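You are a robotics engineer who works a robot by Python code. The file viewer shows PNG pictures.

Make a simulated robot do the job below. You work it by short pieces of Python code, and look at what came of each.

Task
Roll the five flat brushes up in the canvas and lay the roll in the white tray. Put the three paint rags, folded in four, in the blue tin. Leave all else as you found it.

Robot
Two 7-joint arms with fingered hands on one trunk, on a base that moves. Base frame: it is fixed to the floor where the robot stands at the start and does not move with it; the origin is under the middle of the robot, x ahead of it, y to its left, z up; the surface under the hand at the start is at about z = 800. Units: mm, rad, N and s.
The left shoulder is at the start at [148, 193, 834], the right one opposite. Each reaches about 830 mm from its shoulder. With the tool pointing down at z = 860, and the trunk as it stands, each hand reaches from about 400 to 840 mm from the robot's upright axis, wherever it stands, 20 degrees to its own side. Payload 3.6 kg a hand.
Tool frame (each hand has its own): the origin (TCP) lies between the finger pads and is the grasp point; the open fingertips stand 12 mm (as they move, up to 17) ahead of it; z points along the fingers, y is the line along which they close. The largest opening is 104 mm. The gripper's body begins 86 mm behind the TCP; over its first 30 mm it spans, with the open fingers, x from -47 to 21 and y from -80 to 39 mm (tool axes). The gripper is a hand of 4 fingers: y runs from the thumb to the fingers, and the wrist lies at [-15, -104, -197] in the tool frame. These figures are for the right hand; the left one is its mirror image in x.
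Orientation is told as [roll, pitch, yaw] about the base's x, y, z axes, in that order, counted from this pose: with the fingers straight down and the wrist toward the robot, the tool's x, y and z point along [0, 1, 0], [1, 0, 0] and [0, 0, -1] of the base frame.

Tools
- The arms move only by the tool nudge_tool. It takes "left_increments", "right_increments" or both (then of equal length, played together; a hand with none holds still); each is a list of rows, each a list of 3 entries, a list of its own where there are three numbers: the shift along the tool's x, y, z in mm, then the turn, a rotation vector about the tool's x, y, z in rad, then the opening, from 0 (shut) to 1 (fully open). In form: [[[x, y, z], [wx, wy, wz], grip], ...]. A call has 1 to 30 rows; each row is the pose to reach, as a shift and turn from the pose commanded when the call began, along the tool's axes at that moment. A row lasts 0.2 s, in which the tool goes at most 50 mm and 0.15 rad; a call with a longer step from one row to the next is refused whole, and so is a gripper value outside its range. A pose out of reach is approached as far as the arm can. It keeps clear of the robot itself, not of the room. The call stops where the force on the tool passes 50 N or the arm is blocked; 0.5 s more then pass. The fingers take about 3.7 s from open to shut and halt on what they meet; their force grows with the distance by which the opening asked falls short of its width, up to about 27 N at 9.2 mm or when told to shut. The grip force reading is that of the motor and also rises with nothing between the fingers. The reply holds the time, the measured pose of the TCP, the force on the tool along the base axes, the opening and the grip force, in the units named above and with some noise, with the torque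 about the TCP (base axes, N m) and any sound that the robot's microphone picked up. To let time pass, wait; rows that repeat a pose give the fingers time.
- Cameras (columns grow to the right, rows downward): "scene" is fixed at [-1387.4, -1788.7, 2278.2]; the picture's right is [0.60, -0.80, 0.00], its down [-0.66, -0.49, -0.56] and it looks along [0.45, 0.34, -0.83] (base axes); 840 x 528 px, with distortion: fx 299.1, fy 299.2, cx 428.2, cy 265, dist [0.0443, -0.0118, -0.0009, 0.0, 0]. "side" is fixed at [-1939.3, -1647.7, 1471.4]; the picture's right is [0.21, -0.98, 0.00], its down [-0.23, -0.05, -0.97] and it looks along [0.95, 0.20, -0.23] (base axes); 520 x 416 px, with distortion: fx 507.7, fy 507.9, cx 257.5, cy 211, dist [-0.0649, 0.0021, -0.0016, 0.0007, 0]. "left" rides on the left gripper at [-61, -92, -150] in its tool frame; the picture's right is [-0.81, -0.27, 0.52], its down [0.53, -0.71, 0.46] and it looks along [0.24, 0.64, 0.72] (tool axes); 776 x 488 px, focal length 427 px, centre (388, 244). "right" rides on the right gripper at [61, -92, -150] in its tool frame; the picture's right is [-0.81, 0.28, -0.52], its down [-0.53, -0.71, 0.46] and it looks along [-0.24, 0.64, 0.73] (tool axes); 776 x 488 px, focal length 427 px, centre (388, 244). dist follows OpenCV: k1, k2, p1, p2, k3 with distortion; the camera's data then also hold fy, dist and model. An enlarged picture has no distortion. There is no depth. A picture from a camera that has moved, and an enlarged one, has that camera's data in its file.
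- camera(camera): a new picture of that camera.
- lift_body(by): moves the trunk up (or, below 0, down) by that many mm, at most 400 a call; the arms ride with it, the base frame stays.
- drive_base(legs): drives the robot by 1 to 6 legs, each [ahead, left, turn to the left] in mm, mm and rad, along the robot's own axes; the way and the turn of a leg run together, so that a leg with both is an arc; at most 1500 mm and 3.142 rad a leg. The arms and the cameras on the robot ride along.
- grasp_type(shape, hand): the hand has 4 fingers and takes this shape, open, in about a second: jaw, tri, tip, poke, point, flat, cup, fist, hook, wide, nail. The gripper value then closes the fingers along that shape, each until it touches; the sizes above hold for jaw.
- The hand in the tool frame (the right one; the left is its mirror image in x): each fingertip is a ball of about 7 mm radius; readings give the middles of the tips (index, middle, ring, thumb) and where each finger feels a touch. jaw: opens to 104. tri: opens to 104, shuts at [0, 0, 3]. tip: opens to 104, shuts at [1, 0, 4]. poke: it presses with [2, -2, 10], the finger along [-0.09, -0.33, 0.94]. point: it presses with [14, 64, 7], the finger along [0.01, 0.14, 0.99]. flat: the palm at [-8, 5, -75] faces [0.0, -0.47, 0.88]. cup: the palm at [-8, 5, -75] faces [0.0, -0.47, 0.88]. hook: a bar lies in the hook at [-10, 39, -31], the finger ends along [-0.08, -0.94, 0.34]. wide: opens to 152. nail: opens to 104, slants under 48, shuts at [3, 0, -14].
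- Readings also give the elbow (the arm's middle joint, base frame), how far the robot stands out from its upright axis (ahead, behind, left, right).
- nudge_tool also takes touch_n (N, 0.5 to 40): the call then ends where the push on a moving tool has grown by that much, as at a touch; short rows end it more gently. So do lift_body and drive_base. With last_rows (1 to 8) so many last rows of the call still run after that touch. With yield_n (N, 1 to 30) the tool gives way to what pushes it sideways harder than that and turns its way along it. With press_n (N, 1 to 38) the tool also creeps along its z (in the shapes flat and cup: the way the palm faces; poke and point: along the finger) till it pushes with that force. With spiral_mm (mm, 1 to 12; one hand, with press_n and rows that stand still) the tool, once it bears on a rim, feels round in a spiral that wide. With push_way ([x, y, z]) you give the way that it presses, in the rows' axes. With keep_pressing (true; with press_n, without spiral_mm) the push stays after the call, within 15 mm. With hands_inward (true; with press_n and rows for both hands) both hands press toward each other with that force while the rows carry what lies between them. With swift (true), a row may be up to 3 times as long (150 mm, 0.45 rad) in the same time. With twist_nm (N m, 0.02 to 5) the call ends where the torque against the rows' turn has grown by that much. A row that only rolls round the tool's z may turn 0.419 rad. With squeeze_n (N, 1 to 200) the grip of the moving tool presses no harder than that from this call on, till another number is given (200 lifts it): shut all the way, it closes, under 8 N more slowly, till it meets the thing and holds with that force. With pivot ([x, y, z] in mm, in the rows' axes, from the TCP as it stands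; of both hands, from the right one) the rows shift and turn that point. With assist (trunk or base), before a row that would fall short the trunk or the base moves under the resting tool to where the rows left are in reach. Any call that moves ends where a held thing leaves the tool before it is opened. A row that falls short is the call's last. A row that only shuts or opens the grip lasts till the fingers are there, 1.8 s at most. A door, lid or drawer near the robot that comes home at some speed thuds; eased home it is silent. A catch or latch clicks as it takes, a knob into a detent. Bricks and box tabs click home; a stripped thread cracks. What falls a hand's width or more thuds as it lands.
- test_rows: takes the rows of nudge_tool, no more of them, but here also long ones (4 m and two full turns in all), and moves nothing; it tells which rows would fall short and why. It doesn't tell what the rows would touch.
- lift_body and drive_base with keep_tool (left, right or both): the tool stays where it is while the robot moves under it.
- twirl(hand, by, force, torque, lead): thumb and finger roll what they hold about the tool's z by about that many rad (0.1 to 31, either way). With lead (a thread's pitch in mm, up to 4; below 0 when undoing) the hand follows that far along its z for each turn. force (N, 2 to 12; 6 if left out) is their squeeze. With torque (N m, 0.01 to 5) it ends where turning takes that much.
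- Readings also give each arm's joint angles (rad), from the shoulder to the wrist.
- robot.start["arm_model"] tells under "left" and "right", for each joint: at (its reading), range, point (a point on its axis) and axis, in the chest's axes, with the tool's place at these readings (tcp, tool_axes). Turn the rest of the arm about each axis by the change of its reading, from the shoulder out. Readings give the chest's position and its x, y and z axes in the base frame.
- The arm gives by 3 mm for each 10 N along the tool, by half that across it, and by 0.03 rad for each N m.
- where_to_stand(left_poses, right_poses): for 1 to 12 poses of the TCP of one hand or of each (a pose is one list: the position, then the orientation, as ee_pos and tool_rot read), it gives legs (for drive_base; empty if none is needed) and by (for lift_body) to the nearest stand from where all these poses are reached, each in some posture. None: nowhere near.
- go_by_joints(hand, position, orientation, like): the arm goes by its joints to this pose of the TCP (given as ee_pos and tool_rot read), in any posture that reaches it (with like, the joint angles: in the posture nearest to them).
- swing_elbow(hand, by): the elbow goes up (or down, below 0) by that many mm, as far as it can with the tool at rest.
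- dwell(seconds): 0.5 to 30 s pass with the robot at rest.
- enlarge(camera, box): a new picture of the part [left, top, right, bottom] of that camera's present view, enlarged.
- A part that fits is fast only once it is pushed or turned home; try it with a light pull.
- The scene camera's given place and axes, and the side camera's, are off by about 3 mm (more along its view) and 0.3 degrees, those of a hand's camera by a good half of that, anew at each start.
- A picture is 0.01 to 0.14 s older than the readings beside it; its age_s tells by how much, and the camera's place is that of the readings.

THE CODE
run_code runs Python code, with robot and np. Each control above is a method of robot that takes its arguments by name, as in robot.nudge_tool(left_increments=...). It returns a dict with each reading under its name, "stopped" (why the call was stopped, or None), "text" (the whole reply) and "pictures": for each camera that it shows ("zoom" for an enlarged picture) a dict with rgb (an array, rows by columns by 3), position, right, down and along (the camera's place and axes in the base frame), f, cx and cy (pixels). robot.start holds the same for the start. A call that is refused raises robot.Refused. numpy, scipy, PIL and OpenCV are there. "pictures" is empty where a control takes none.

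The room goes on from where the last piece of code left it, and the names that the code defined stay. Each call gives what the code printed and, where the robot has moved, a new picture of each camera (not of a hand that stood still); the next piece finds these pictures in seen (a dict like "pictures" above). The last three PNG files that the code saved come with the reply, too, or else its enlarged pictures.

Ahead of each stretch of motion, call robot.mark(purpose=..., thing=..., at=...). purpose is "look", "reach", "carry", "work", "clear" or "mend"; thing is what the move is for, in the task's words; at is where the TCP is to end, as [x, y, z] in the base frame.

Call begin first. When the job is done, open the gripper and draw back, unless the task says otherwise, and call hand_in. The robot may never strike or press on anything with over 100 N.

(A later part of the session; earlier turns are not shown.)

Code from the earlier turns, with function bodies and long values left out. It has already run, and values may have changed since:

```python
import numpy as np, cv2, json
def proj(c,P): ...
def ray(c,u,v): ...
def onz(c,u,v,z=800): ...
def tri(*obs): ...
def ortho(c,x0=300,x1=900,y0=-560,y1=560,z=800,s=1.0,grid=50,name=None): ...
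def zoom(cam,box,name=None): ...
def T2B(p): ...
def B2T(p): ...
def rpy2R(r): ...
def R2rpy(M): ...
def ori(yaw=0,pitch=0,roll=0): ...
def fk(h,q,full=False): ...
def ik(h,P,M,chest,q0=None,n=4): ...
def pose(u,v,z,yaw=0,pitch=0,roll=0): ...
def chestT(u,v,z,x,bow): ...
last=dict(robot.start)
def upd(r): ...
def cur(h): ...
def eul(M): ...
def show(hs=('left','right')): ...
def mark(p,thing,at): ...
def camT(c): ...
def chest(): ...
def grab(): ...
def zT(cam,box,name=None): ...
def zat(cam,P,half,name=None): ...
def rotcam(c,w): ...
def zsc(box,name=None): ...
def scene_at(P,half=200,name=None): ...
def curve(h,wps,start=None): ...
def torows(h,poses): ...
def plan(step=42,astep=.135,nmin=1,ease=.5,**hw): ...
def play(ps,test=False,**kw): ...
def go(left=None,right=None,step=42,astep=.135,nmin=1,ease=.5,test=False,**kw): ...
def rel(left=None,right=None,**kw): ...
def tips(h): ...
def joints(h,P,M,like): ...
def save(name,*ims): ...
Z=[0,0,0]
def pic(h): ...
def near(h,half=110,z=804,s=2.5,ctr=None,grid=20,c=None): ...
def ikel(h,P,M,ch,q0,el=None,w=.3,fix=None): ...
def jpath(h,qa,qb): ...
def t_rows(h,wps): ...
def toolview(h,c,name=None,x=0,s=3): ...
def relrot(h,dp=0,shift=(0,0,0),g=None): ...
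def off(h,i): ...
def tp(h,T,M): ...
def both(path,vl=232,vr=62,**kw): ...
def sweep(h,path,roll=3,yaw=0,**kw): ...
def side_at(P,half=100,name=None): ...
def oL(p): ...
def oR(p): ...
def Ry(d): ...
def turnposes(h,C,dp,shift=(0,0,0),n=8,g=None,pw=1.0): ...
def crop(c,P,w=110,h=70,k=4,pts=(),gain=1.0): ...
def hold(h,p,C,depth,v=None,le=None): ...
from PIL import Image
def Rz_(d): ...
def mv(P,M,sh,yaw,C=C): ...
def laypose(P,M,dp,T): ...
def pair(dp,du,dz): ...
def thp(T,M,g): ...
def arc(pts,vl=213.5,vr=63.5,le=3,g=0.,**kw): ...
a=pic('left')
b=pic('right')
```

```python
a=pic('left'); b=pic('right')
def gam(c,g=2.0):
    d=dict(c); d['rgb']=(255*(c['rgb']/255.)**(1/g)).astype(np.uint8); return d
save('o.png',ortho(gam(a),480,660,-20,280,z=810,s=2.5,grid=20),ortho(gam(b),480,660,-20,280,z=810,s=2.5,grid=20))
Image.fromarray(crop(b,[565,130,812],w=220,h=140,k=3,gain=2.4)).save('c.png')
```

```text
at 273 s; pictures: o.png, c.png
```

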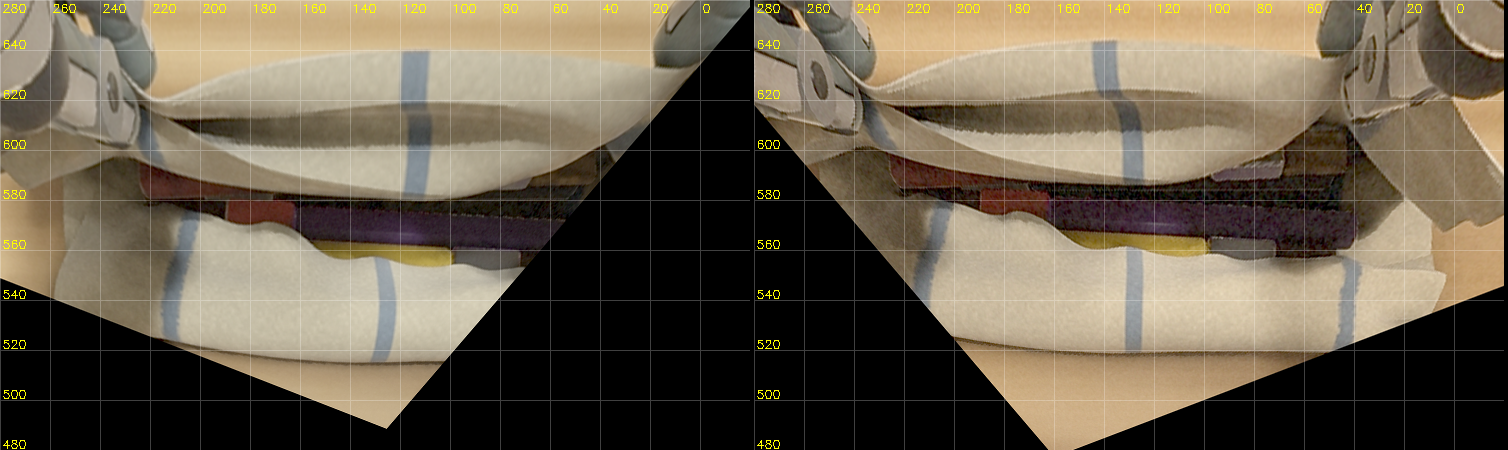

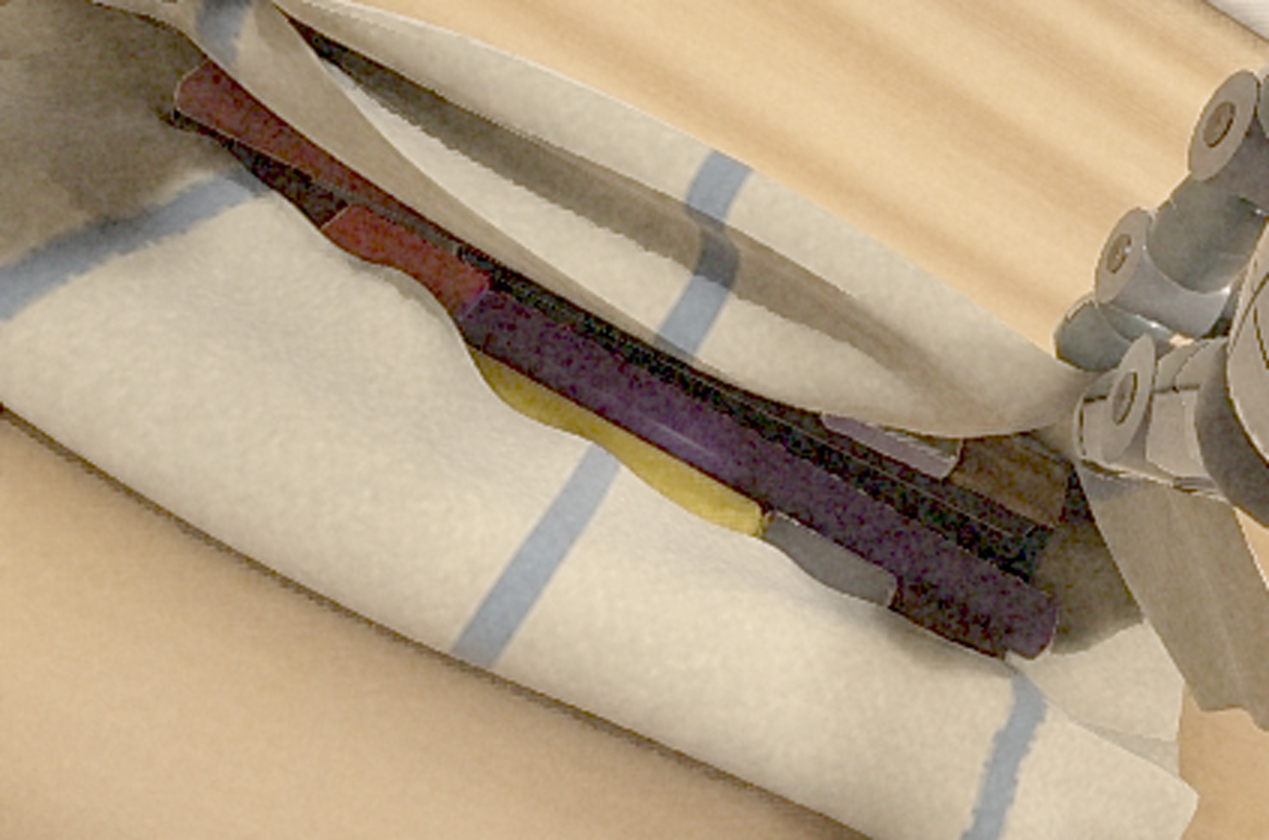

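```python
wl=[(np.array([540,211.5,864.]),ori(0,-18,-3),0.),(np.array([518,211.5,850.]),ori(0,-17,-3),0.),(np.array([505,211.5,836.]),ori(0,-16,-3),0.)]
wr=[(np.array([520,66.5,884.]),ori(0,-18,3),0.),(np.array([497,66.5,867.]),ori(0,-17,3),0.),(np.array([482,66.5,848.]),ori(0,-16,3),0.)]
go(wl,wr,test=True)
```

```text
2 rows: every row is in reach
left fingertips at the last pose, as now bent (base frame): [[536.0, 110.0, 833.0], [538.0, 128.0, 832.0], [540.0, 145.0, 833.0], [528.0, 119.0, 831.0]]
right fingertips at the last pose, as now bent (base frame): [[490.0, -14.0, 844.0], [487.0, -33.0, 844.0], [482.0, -49.0, 846.0], [480.0, -21.0, 843.0]]
at 273 s; pictures: scene, side
```

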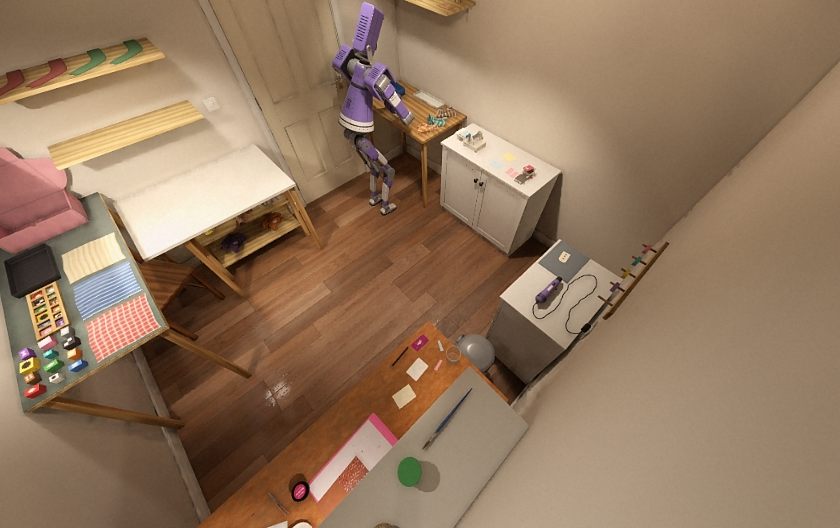

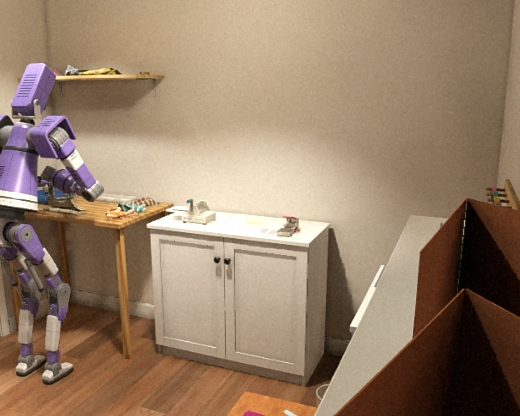

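```python
mark('work','canvas over the brushes',wr[-1][0])
go(wl,wr,step=10)
show(['left','right'])
side_at(np.array([550,130,830.]),160,'sd.png')
a=pic('left'); b=pic('right')
save('o.png',ortho(a,450,650,-20,280,z=815,s=2.5,grid=20),ortho(b,450,650,-20,280,z=815,s=2.5,grid=20))
```

```text
left P [505.  211.6 835.8] ypr [ -0.1 -16.   -3.1] F [ 0.5 -0.2  0. ] w 0.0 ff 19.5 elb [ 285.1  488.9 1123. ] q [0.74, 1.21, -1.52, 2.37, -0.54, -1.15, 1.79]
right P [482.1  66.3 848.1] ypr [  0.1 -16.1   2.9] F [0.8 0.5 0.4] w 0.0 ff 20.3 elb [ 345.3 -244.1  964. ] q [0.72, 0.3, -1.57, 2.14, -0.56, -1.76, 1.46]
left joints allow a turn about the tool's z of: [1.396, -1.222] | right joints allow a turn about the tool's z of: [0.698, -2.269]
at 276 s; pictures: scene, right, left, side, sd.png, o.png
```

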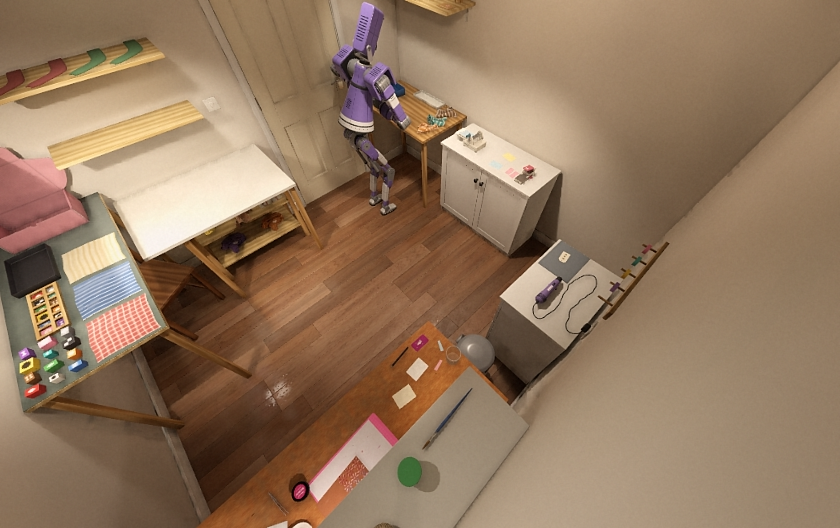

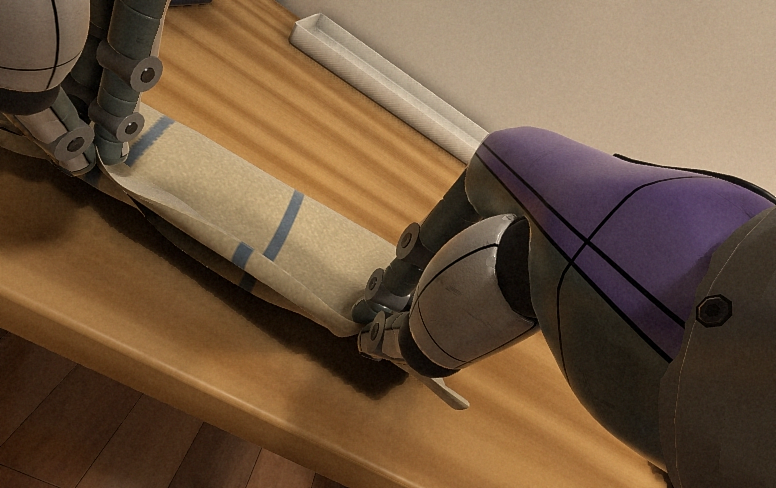

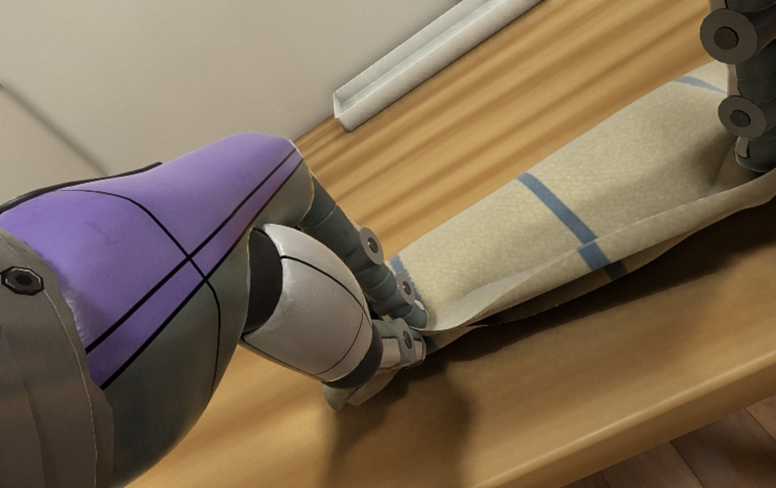

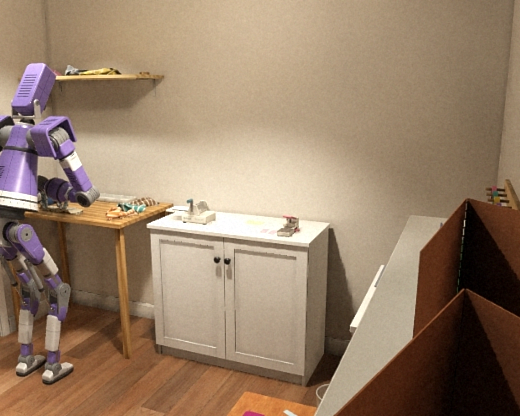

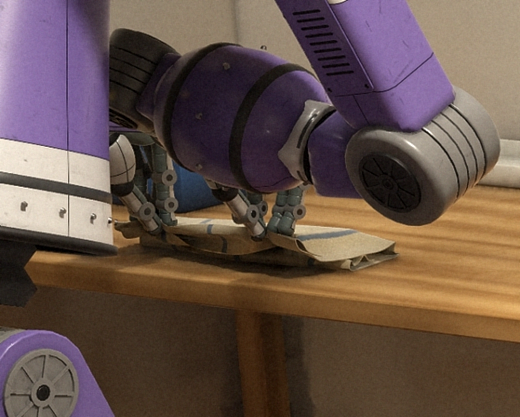

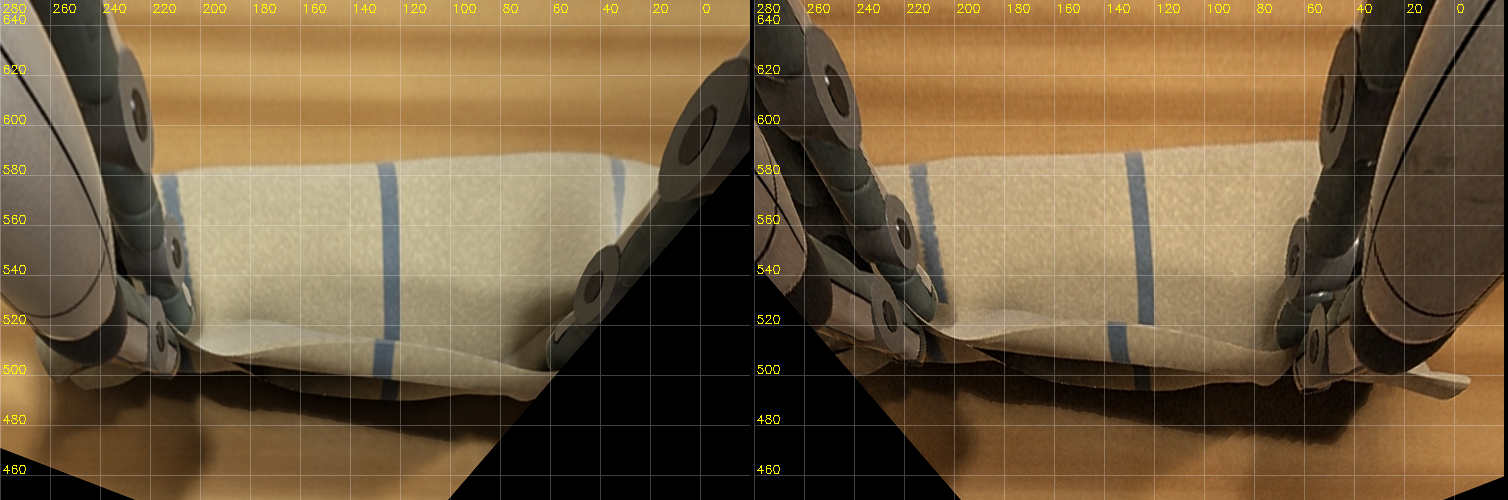

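```python
wl=[(np.array([522,211.5,872.]),ori(0,-14,-3),0.),(np.array([556,211.5,895.]),ori(0,-10,-3),0.),(np.array([568,211.5,909.]),ori(0,-8,-3),0.)]
wr=[(np.array([506,66.5,895.]),ori(0,-14,3),0.),(np.array([550,66.5,925.]),ori(0,-10,3),0.),(np.array([570,66.5,939.]),ori(0,-8,3),0.)]
mark('mend','canvas round the brushes',wr[-1][0])
go(wl,wr,step=14)
show(['left','right'])
side_at(np.array([550,130,850.]),160,'sd.png')
a=pic('left'); b=pic('right')
save('o.png',ortho(gam(a,1.6),470,650,-20,280,z=810,s=2.5,grid=20),ortho(gam(b,1.6),470,650,-20,280,z=810,s=2.5,grid=20))
```

```text
left P [567.8 211.3 909.6] ypr [-0.1 -8.1 -3.1] F [-0.1 -0.1  0.2] w 0.0 ff 20.1 elb [ 319.9  493.2 1158. ] q [1.07, 1.24, -1.38, 2.44, 0.14, -1.16, 1.49]
right P [570.5  66.9 938.5] ypr [ 0.1 -8.1  3.2] F [0.5 0.3 0.1] w 0.0 ff 20.6 elb [ 411.9 -219.8  995. ] q [0.92, 0.22, -1.2, 2.19, -0.11, -1.86, 1.21]
left joints allow a turn about the tool's z of: [0.698, -0.524] | right joints allow a turn about the tool's z of: [0.524, -4.712]
at 279 s; pictures: scene, right, left, side, sd.png, o.png
```

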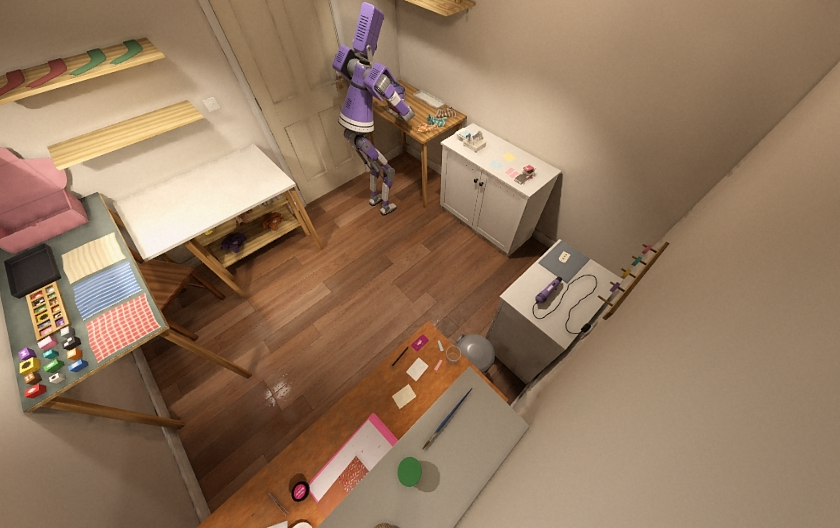

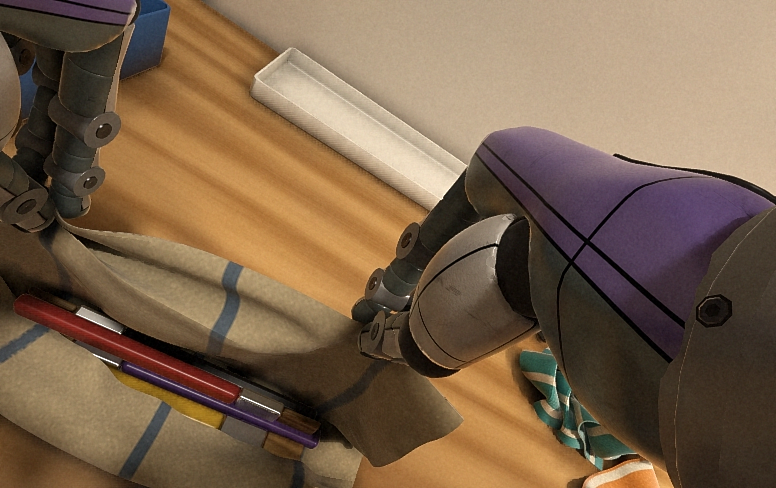

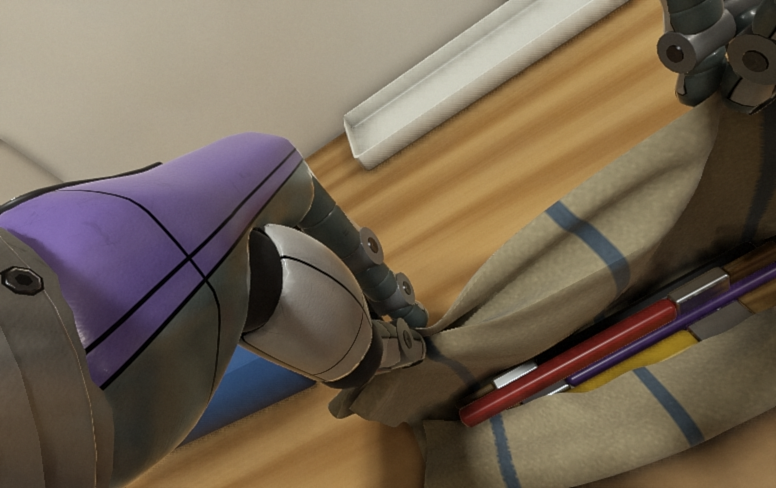

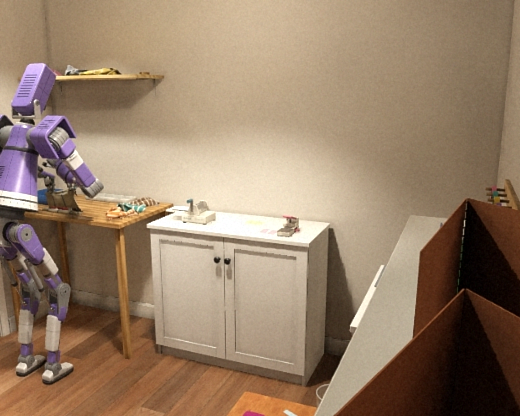

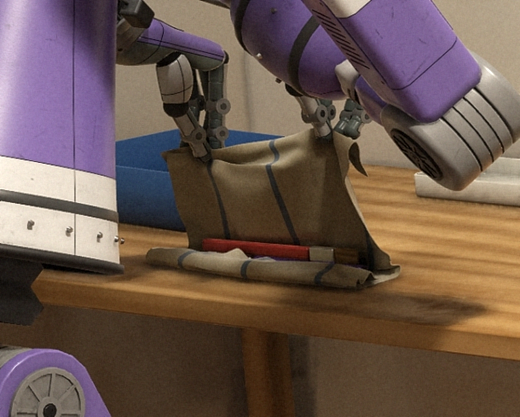

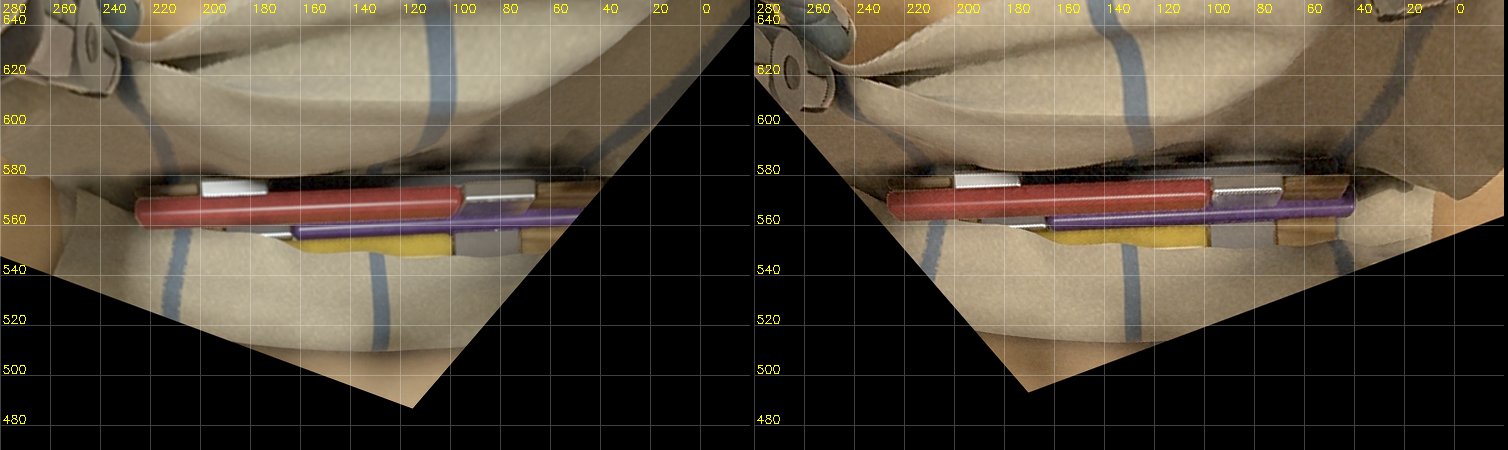

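```python
wl=[(np.array([610,211.5,900.]),ori(0,-4,-3),0.),(np.array([660,212,866.]),ori(0,0,-3),0.),(np.array([692,212,828.]),ori(0,0,-3),0.),(np.array([702,212,814.]),ori(0,0,-3),0.)]
wr=[(np.array([625,66.5,925.]),ori(0,-4,3),0.),(np.array([688,66.5,880.]),ori(0,0,3),0.),(np.array([724,66.5,832.]),ori(0,0,3),0.),(np.array([735,66.5,814.]),ori(0,0,3),0.)]
mark('mend','canvas round the brushes',wr[-1][0])
go(wl,wr,step=20)
show(['left','right'])
a=pic('left'); b=pic('right')
side_at(np.array([600,130,830.]),180,'sd.png')
```

```text
left P [701.4 212.8 813.9] ypr [ 0.1 -0.1 -2.9] F [ 0.1 -0.4  0.8] w 0.0 ff 20.3 elb [ 401.9  427.9 1107. ] q [1.2, 0.87, -1.38, 1.71, 0.46, -0.89, 1.18]
right P [734.4  64.6 813.9] ypr [-0.2  0.   2.7] F [0.  0.3 1.1] w 0.0 ff 19.6 elb [ 447.  -182.9 1020. ] q [1.05, 0.1, -1.05, 1.3, 0.12, -1.22, 1.04]
left joints allow a turn about the tool's z of: [0.524, -0.698] | right joints allow a turn about the tool's z of: [1.047, -1.745]
at 282 s; pictures: scene, right, left, side, sd.png
```

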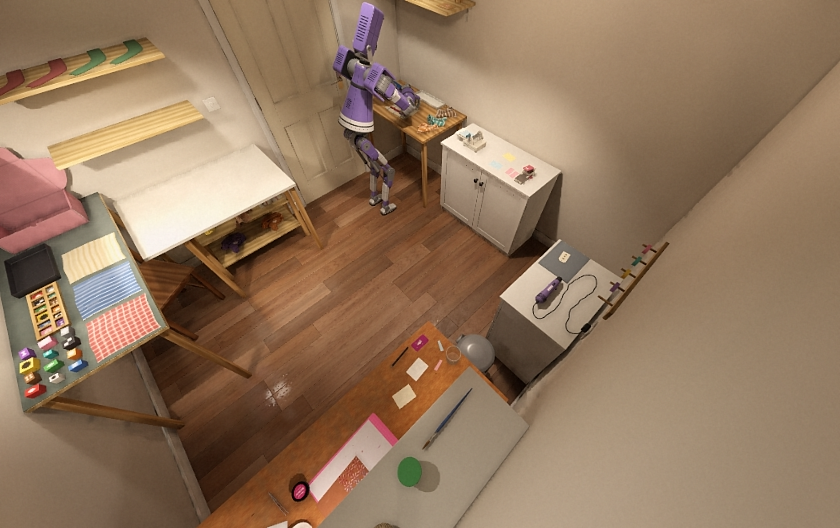

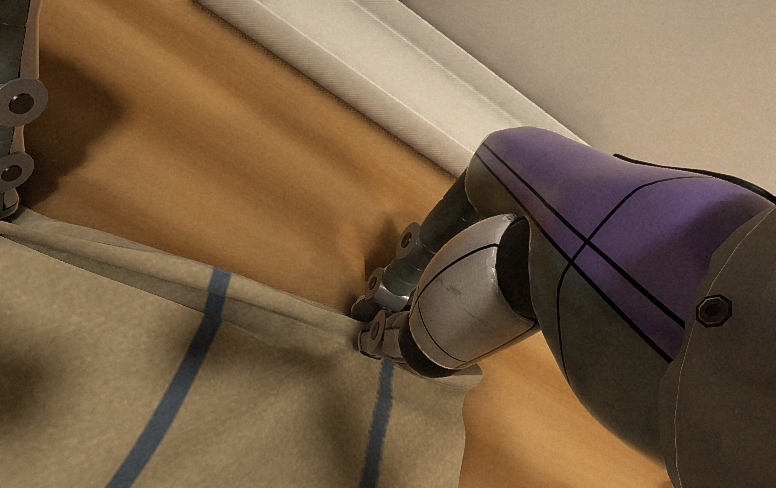

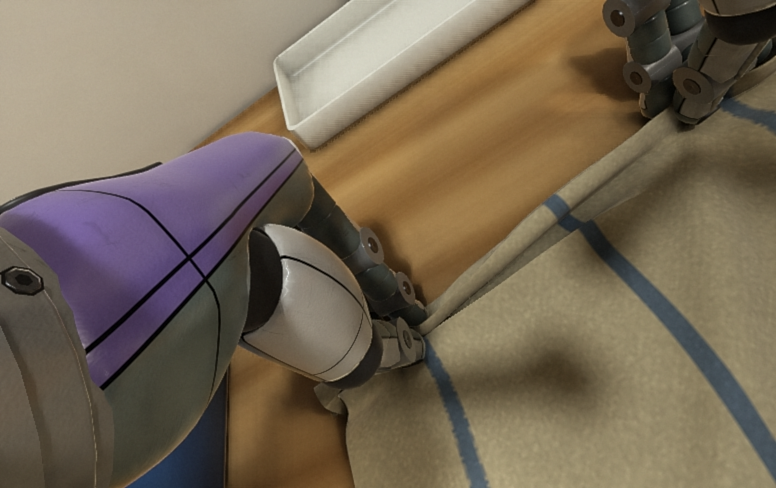

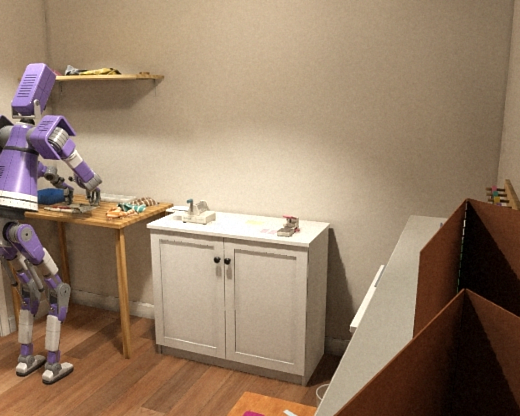

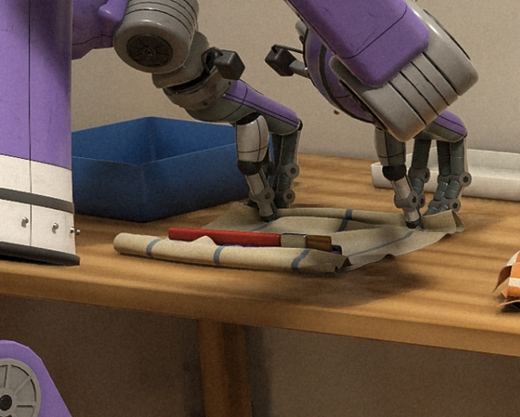

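```python
mark('clear','far edge of the canvas',cur('right')[0]+[0,0,30])
rows=[([2,0,.5],.12),([5,0,1],.25),([6,0,4],.36),([6,0,14],.4)]
rel(left=rows,right=rows)
mark('reach','near flap of the canvas',[548,22,852])
go([(np.array([660,225,856.]),ori(4,0,-3),.42),(np.array([556,246,852.]),ori(12,0,-4),.45)],
   [(np.array([680,50,856.]),ori(-4,0,3),.42),(np.array([548,22,852.]),ori(-12,0,4),.45)],step=32)
show(['left','right'])
a=pic('left'); b=pic('right')
save('o.png',ortho(a,470,760,-20,290,z=810,s=2.3,grid=20),ortho(b,470,760,-20,290,z=810,s=2.3,grid=20))
```

```text
left P [555.7 245.7 852.8] ypr [11.9  0.1 -4.1] F [ 0.3 -0.5  0.2] w 45.1 ff 0.0 elb [ 315.3  490.4 1146. ] q [0.98, 1.22, -1.37, 2.3, 0.2, -1.16, 1.61]
right P [547.5  21.3 851.8] ypr [-12.   -0.1   4.1] F [0.  0.4 0. ] w 45.4 ff 0.1 elb [ 354.8 -251.6  970. ] q [0.72, 0.32, -1.15, 2.11, -0.15, -1.77, 1.36]
left joints allow a turn about the tool's z of: [0.698, -1.571] | right joints allow a turn about the tool's z of: [0.698, -4.887]
at 286 s; pictures: scene, right, left, side, o.png
```

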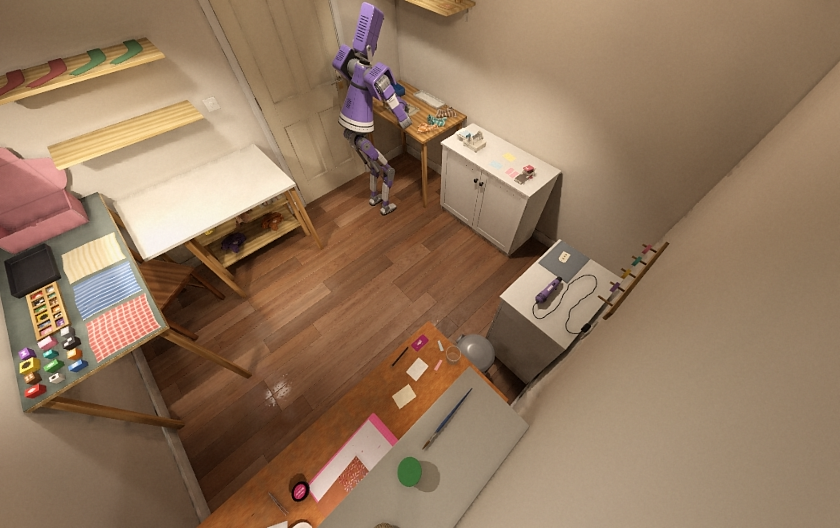

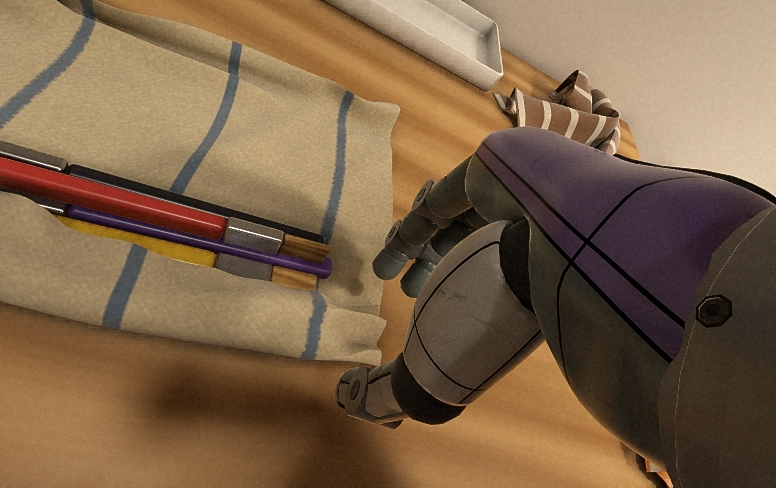

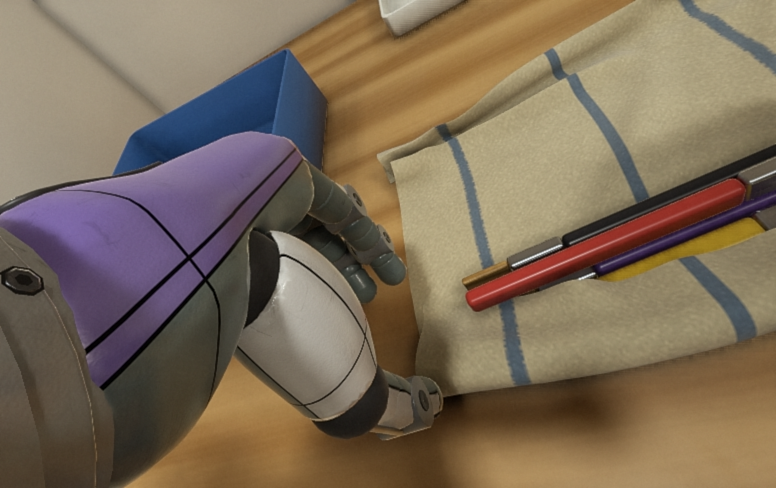

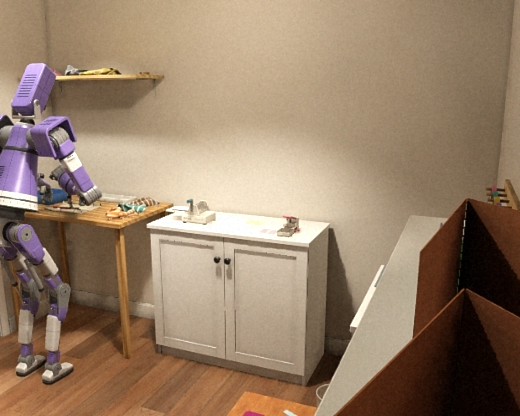

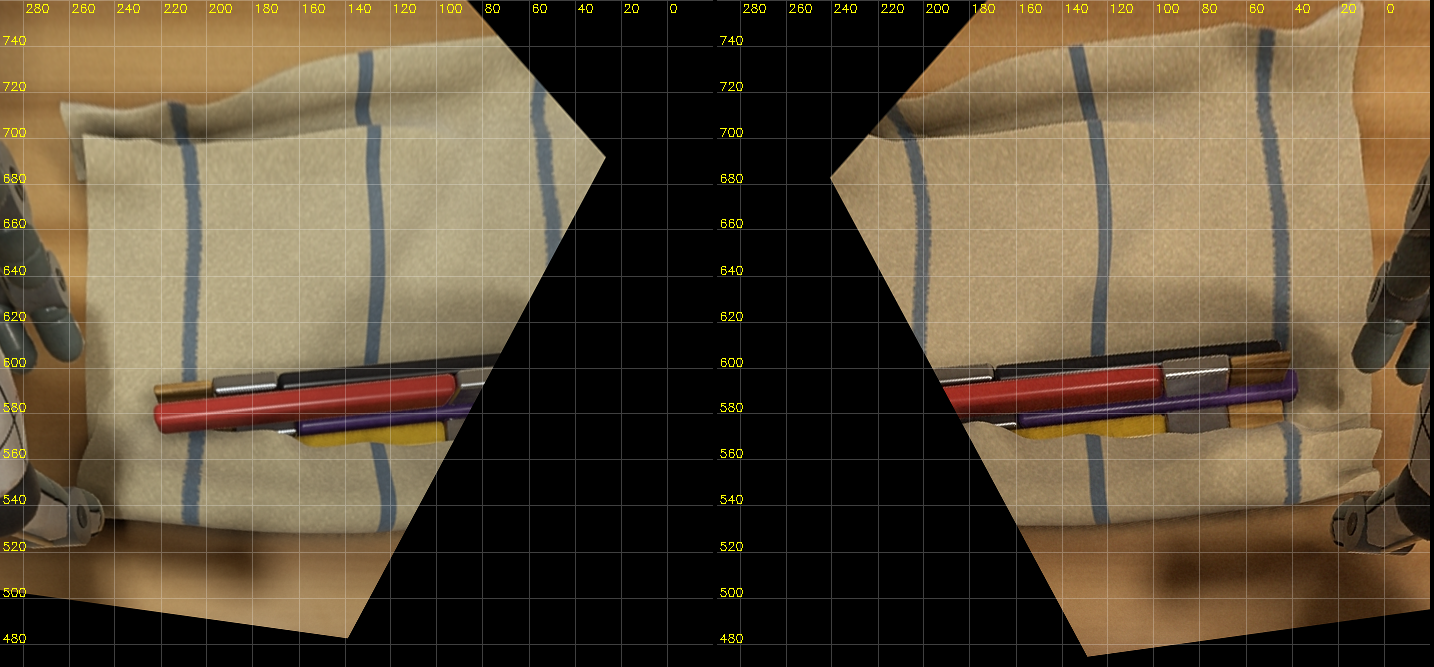

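```python
zl=zat('left',np.array([565,235,808.]),55,'zl.png'); zr=zat('right',np.array([565,25,808.]),55,'zr.png')
save('o.png',ortho(zl,515,615,185,275,z=806,s=6,grid=10),ortho(zr,515,615,-15,75,z=806,s=6,grid=10))
```

```text
at 286 s; pictures: zl.png, zr.png, o.png
```

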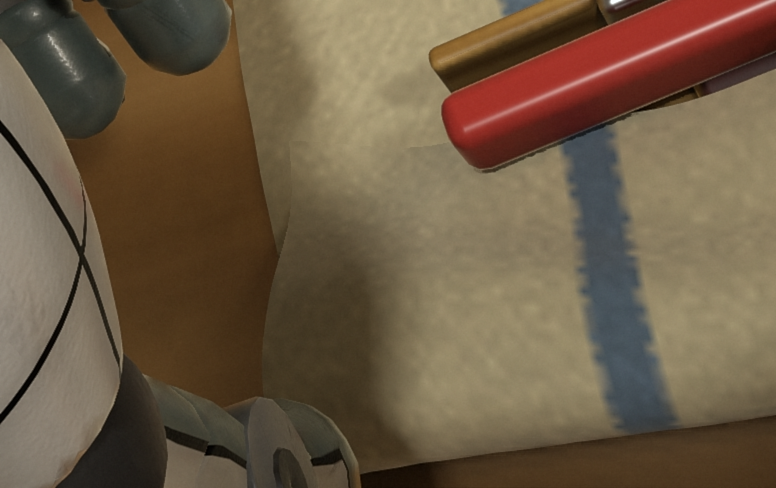

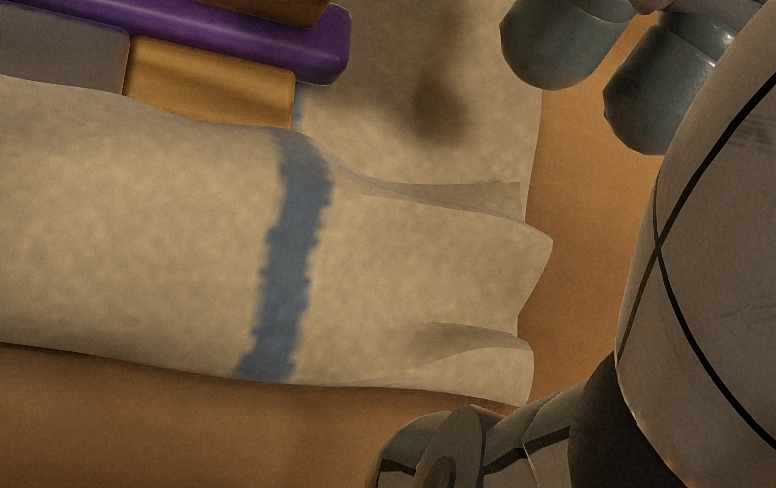

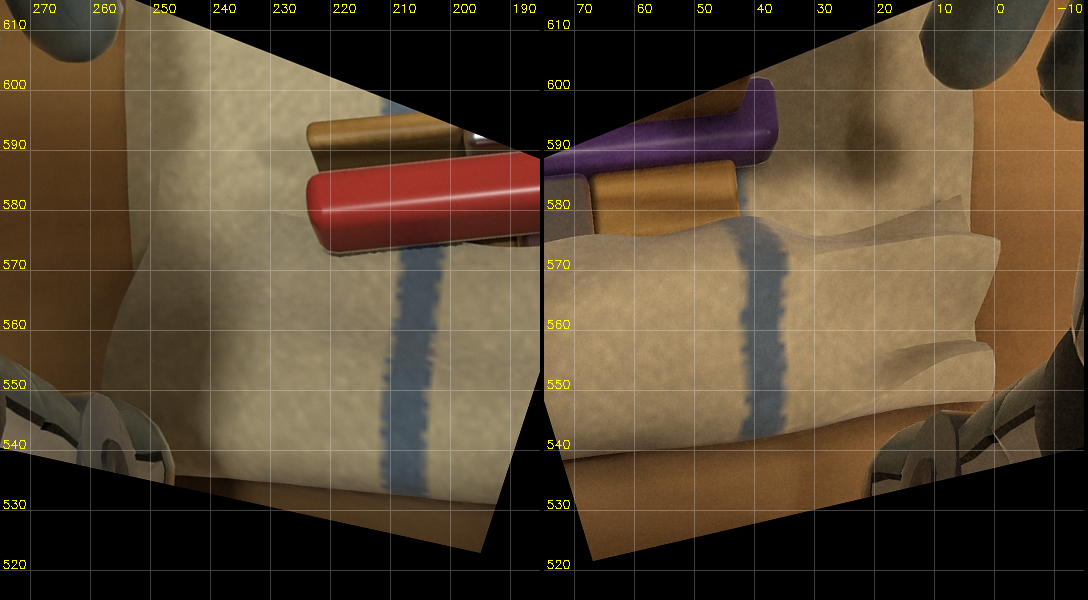

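```python
ML_=ori(12,-1,-3); MR_=ori(-12,-1,3)
mark('reach','near flap of the canvas',[570,22,814])
go([(np.array([565,241,830.]),ML_,.3),(np.array([565,241,813.9]),ML_,.3)],[(np.array([570,21,830.]),MR_,.26),(np.array([570,21,814.]),MR_,.26)],step=12)
print(B2T(last['left_force']),B2T(last['right_force']))
r=rel(left=[(Z,0)]*2,right=[(Z,0)]*2,squeeze_n=18)
show(['left','right']); print(tips('left')); print(tips('right'))
```

```text
[ 0.2 -0.3  0.2] [0.4 0.8 0.2]
left P [565.5 241.  813.5] ypr [12.2 -1.  -2.9] F [ 0.2 -0.4  0.8] w 0.0 ff 18.1 elb [ 327.   476.2 1122. ] q [0.96, 1.13, -1.42, 2.18, 0.09, -1.14, 1.66]
right P [570.5  21.6 814.1] ypr [-11.9  -0.5   3. ] F [0.  1.  0.8] w 0.0 ff 18.2 elb [ 358.3 -248.9  971. ] q [0.73, 0.31, -1.16, 1.95, -0.16, -1.64, 1.38]
left_mean force: [-0.16, -0.37, 0.89] | right_mean force: [0.3, 0.64, 0.69] | left joints allow a turn about the tool's z of: [0.873, -1.745] | right joints allow a turn about the tool's z of: [1.047, -4.712]
[[570.7 237.3 809. ]
 [562.  251.6 810.1]
 [559.8 268.9 811.7]
 [556.9 240.6 809.2]]
[[574.5  26.4 810.3]
 [569.4   9.3 809.2]
 [565.1  -5.2 811.2]
 [565.1  22.7 810.9]]
at 290 s; pictures: scene, right, left, side
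```

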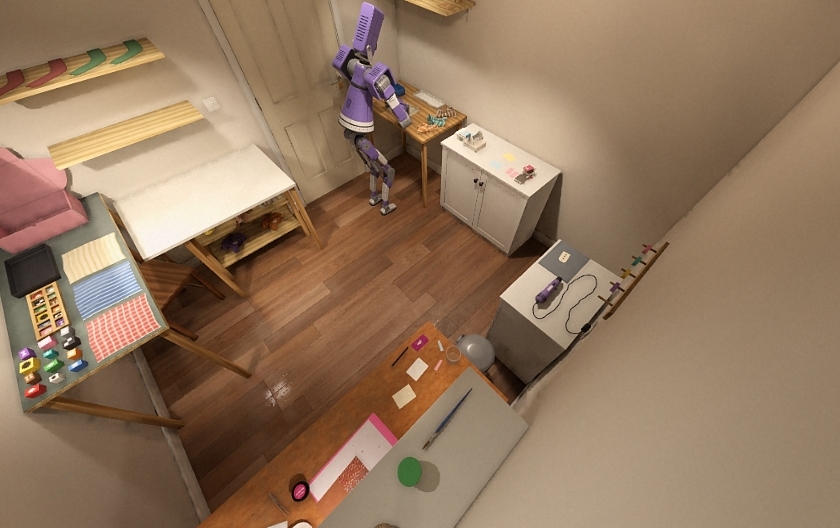

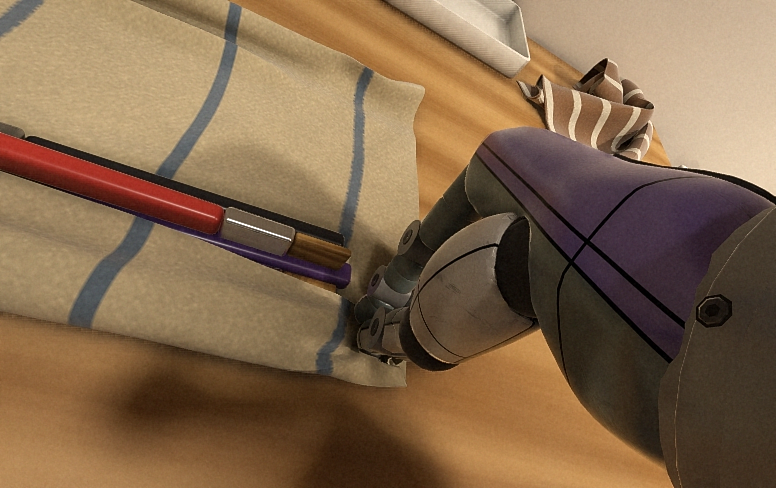

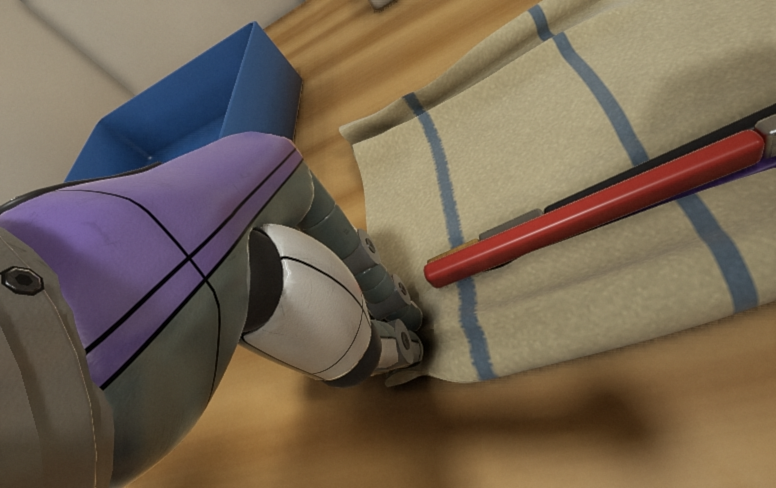

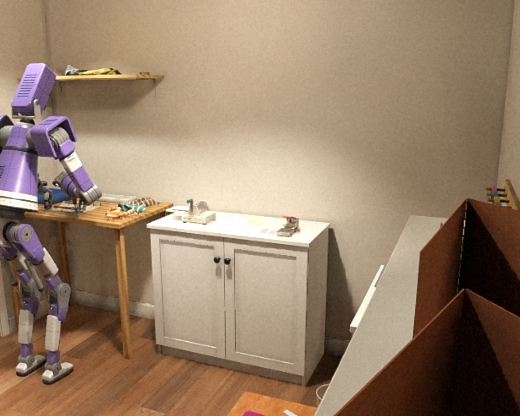

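```python
mark('work','near flap of the canvas',cur('right')[0]+[-6,0,24])
rows=[([-2,0,3],0),([-5,0,8],0),([-7,0,14],0),([-7,0,20],0),([-6,0,24],0)]
r=rel(left=rows,right=rows)
show(['left','right'])
```

```text
left P [559.2 241.  837.3] ypr [12.1 -1.1 -2.8] F [-0.  -0.3 -0.4] w 0.0 ff 17.9 elb [ 322.8  482.6 1133. ] q [0.98, 1.17, -1.4, 2.26, 0.13, -1.19, 1.64]
right P [564.3  21.2 838. ] ypr [-11.9  -0.5   3.1] F [ 0.   0.4 -0.2] w 0.0 ff 17.6 elb [ 360.3 -248.5  972. ] q [0.73, 0.31, -1.15, 2.03, -0.15, -1.72, 1.35]
left joints allow a turn about the tool's z of: [0.873, -1.571] | right joints allow a turn about the tool's z of: [0.873, -4.712]
at 291 s; pictures: scene, right, left, side
```

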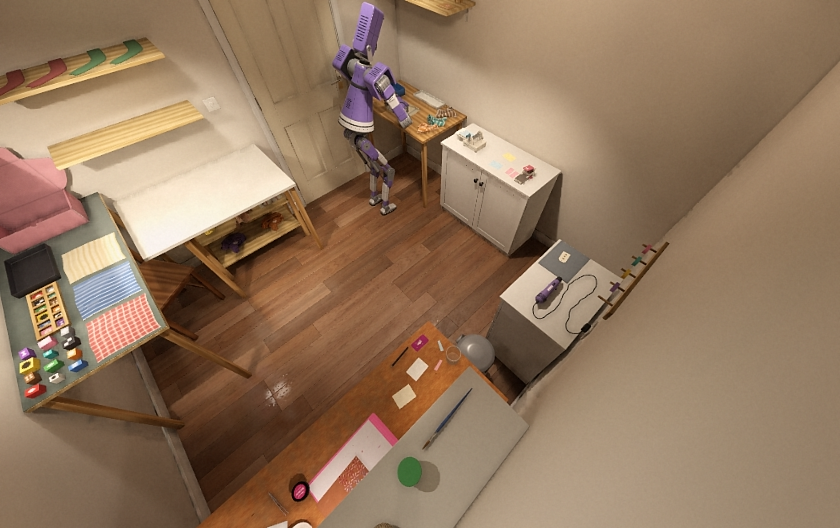

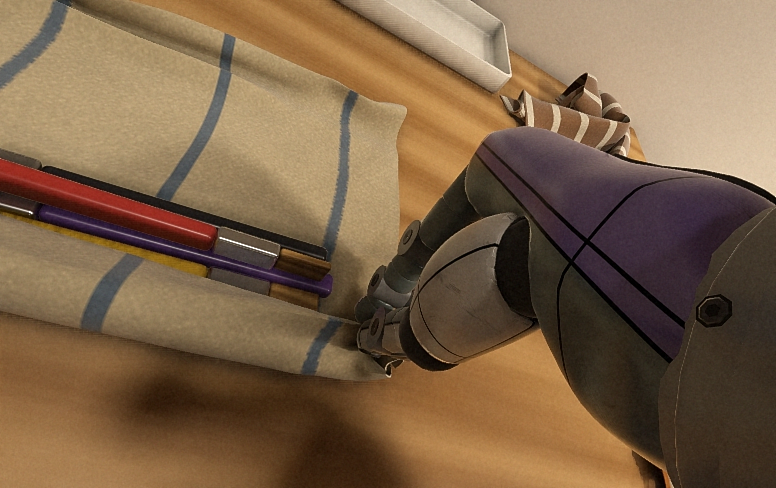

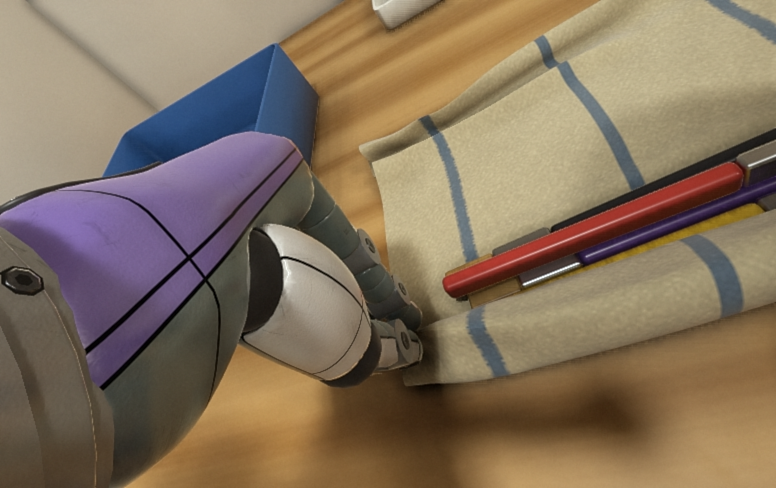

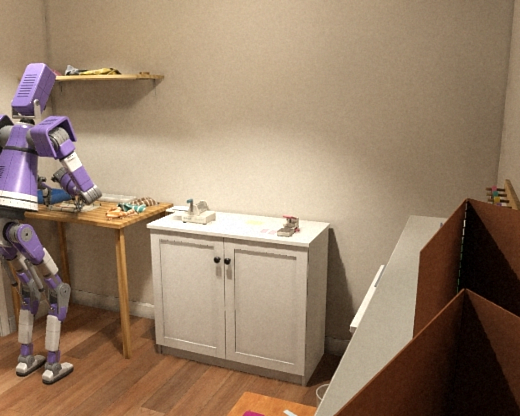

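```python
wl=[(np.array([558,242,858.]),ori(12,2,-3),0.),(np.array([578,242,858.]),ori(11,7,-3),0.),(np.array([598,242,842.]),ori(10,12,-3),0.),(np.array([605,242,825.]),ori(10,15,-3),0.)]
wr=[(np.array([568,20,858.]),ori(-12,2,3),0.),(np.array([591,20,858.]),ori(-11,7,3),0.),(np.array([613,20,842.]),ori(-10,12,3),0.),(np.array([621,20,825.]),ori(-10,15,3),0.)]
mark('work','near flap over the brushes',wr[-1][0])
go(wl,wr,step=10)
show(['left','right'])
a=pic('left'); b=pic('right')
save('o.png',ortho(a,500,760,-20,290,z=812,s=2.3,grid=20),ortho(b,500,760,-20,290,z=812,s=2.3,grid=20))
side_at(np.array([590,130,820.]),170,'sd.png')
```

```text
left P [605. 242. 825.] ypr [10.1 15.1 -3.1] F [ 0.3 -0.3  0.5] w 0.0 ff 18.1 elb [ 368.2  462.4 1132. ] q [1.17, 1.05, -1.36, 1.95, 0.7, -1.11, 1.26]
right P [621.4  20.1 824.8] ypr [-10.4  14.6   2.7] F [ 0.  -0.2  0.3] w 0.0 ff 17.9 elb [ 400.9 -225.9  990. ] q [0.86, 0.23, -0.94, 1.73, 0.22, -1.64, 1.15]
left joints allow a turn about the tool's z of: [3.491, -2.269] | right joints allow a turn about the tool's z of: [0.698, -2.618]
at 295 s; pictures: scene, right, left, side, o.png, sd.png
```

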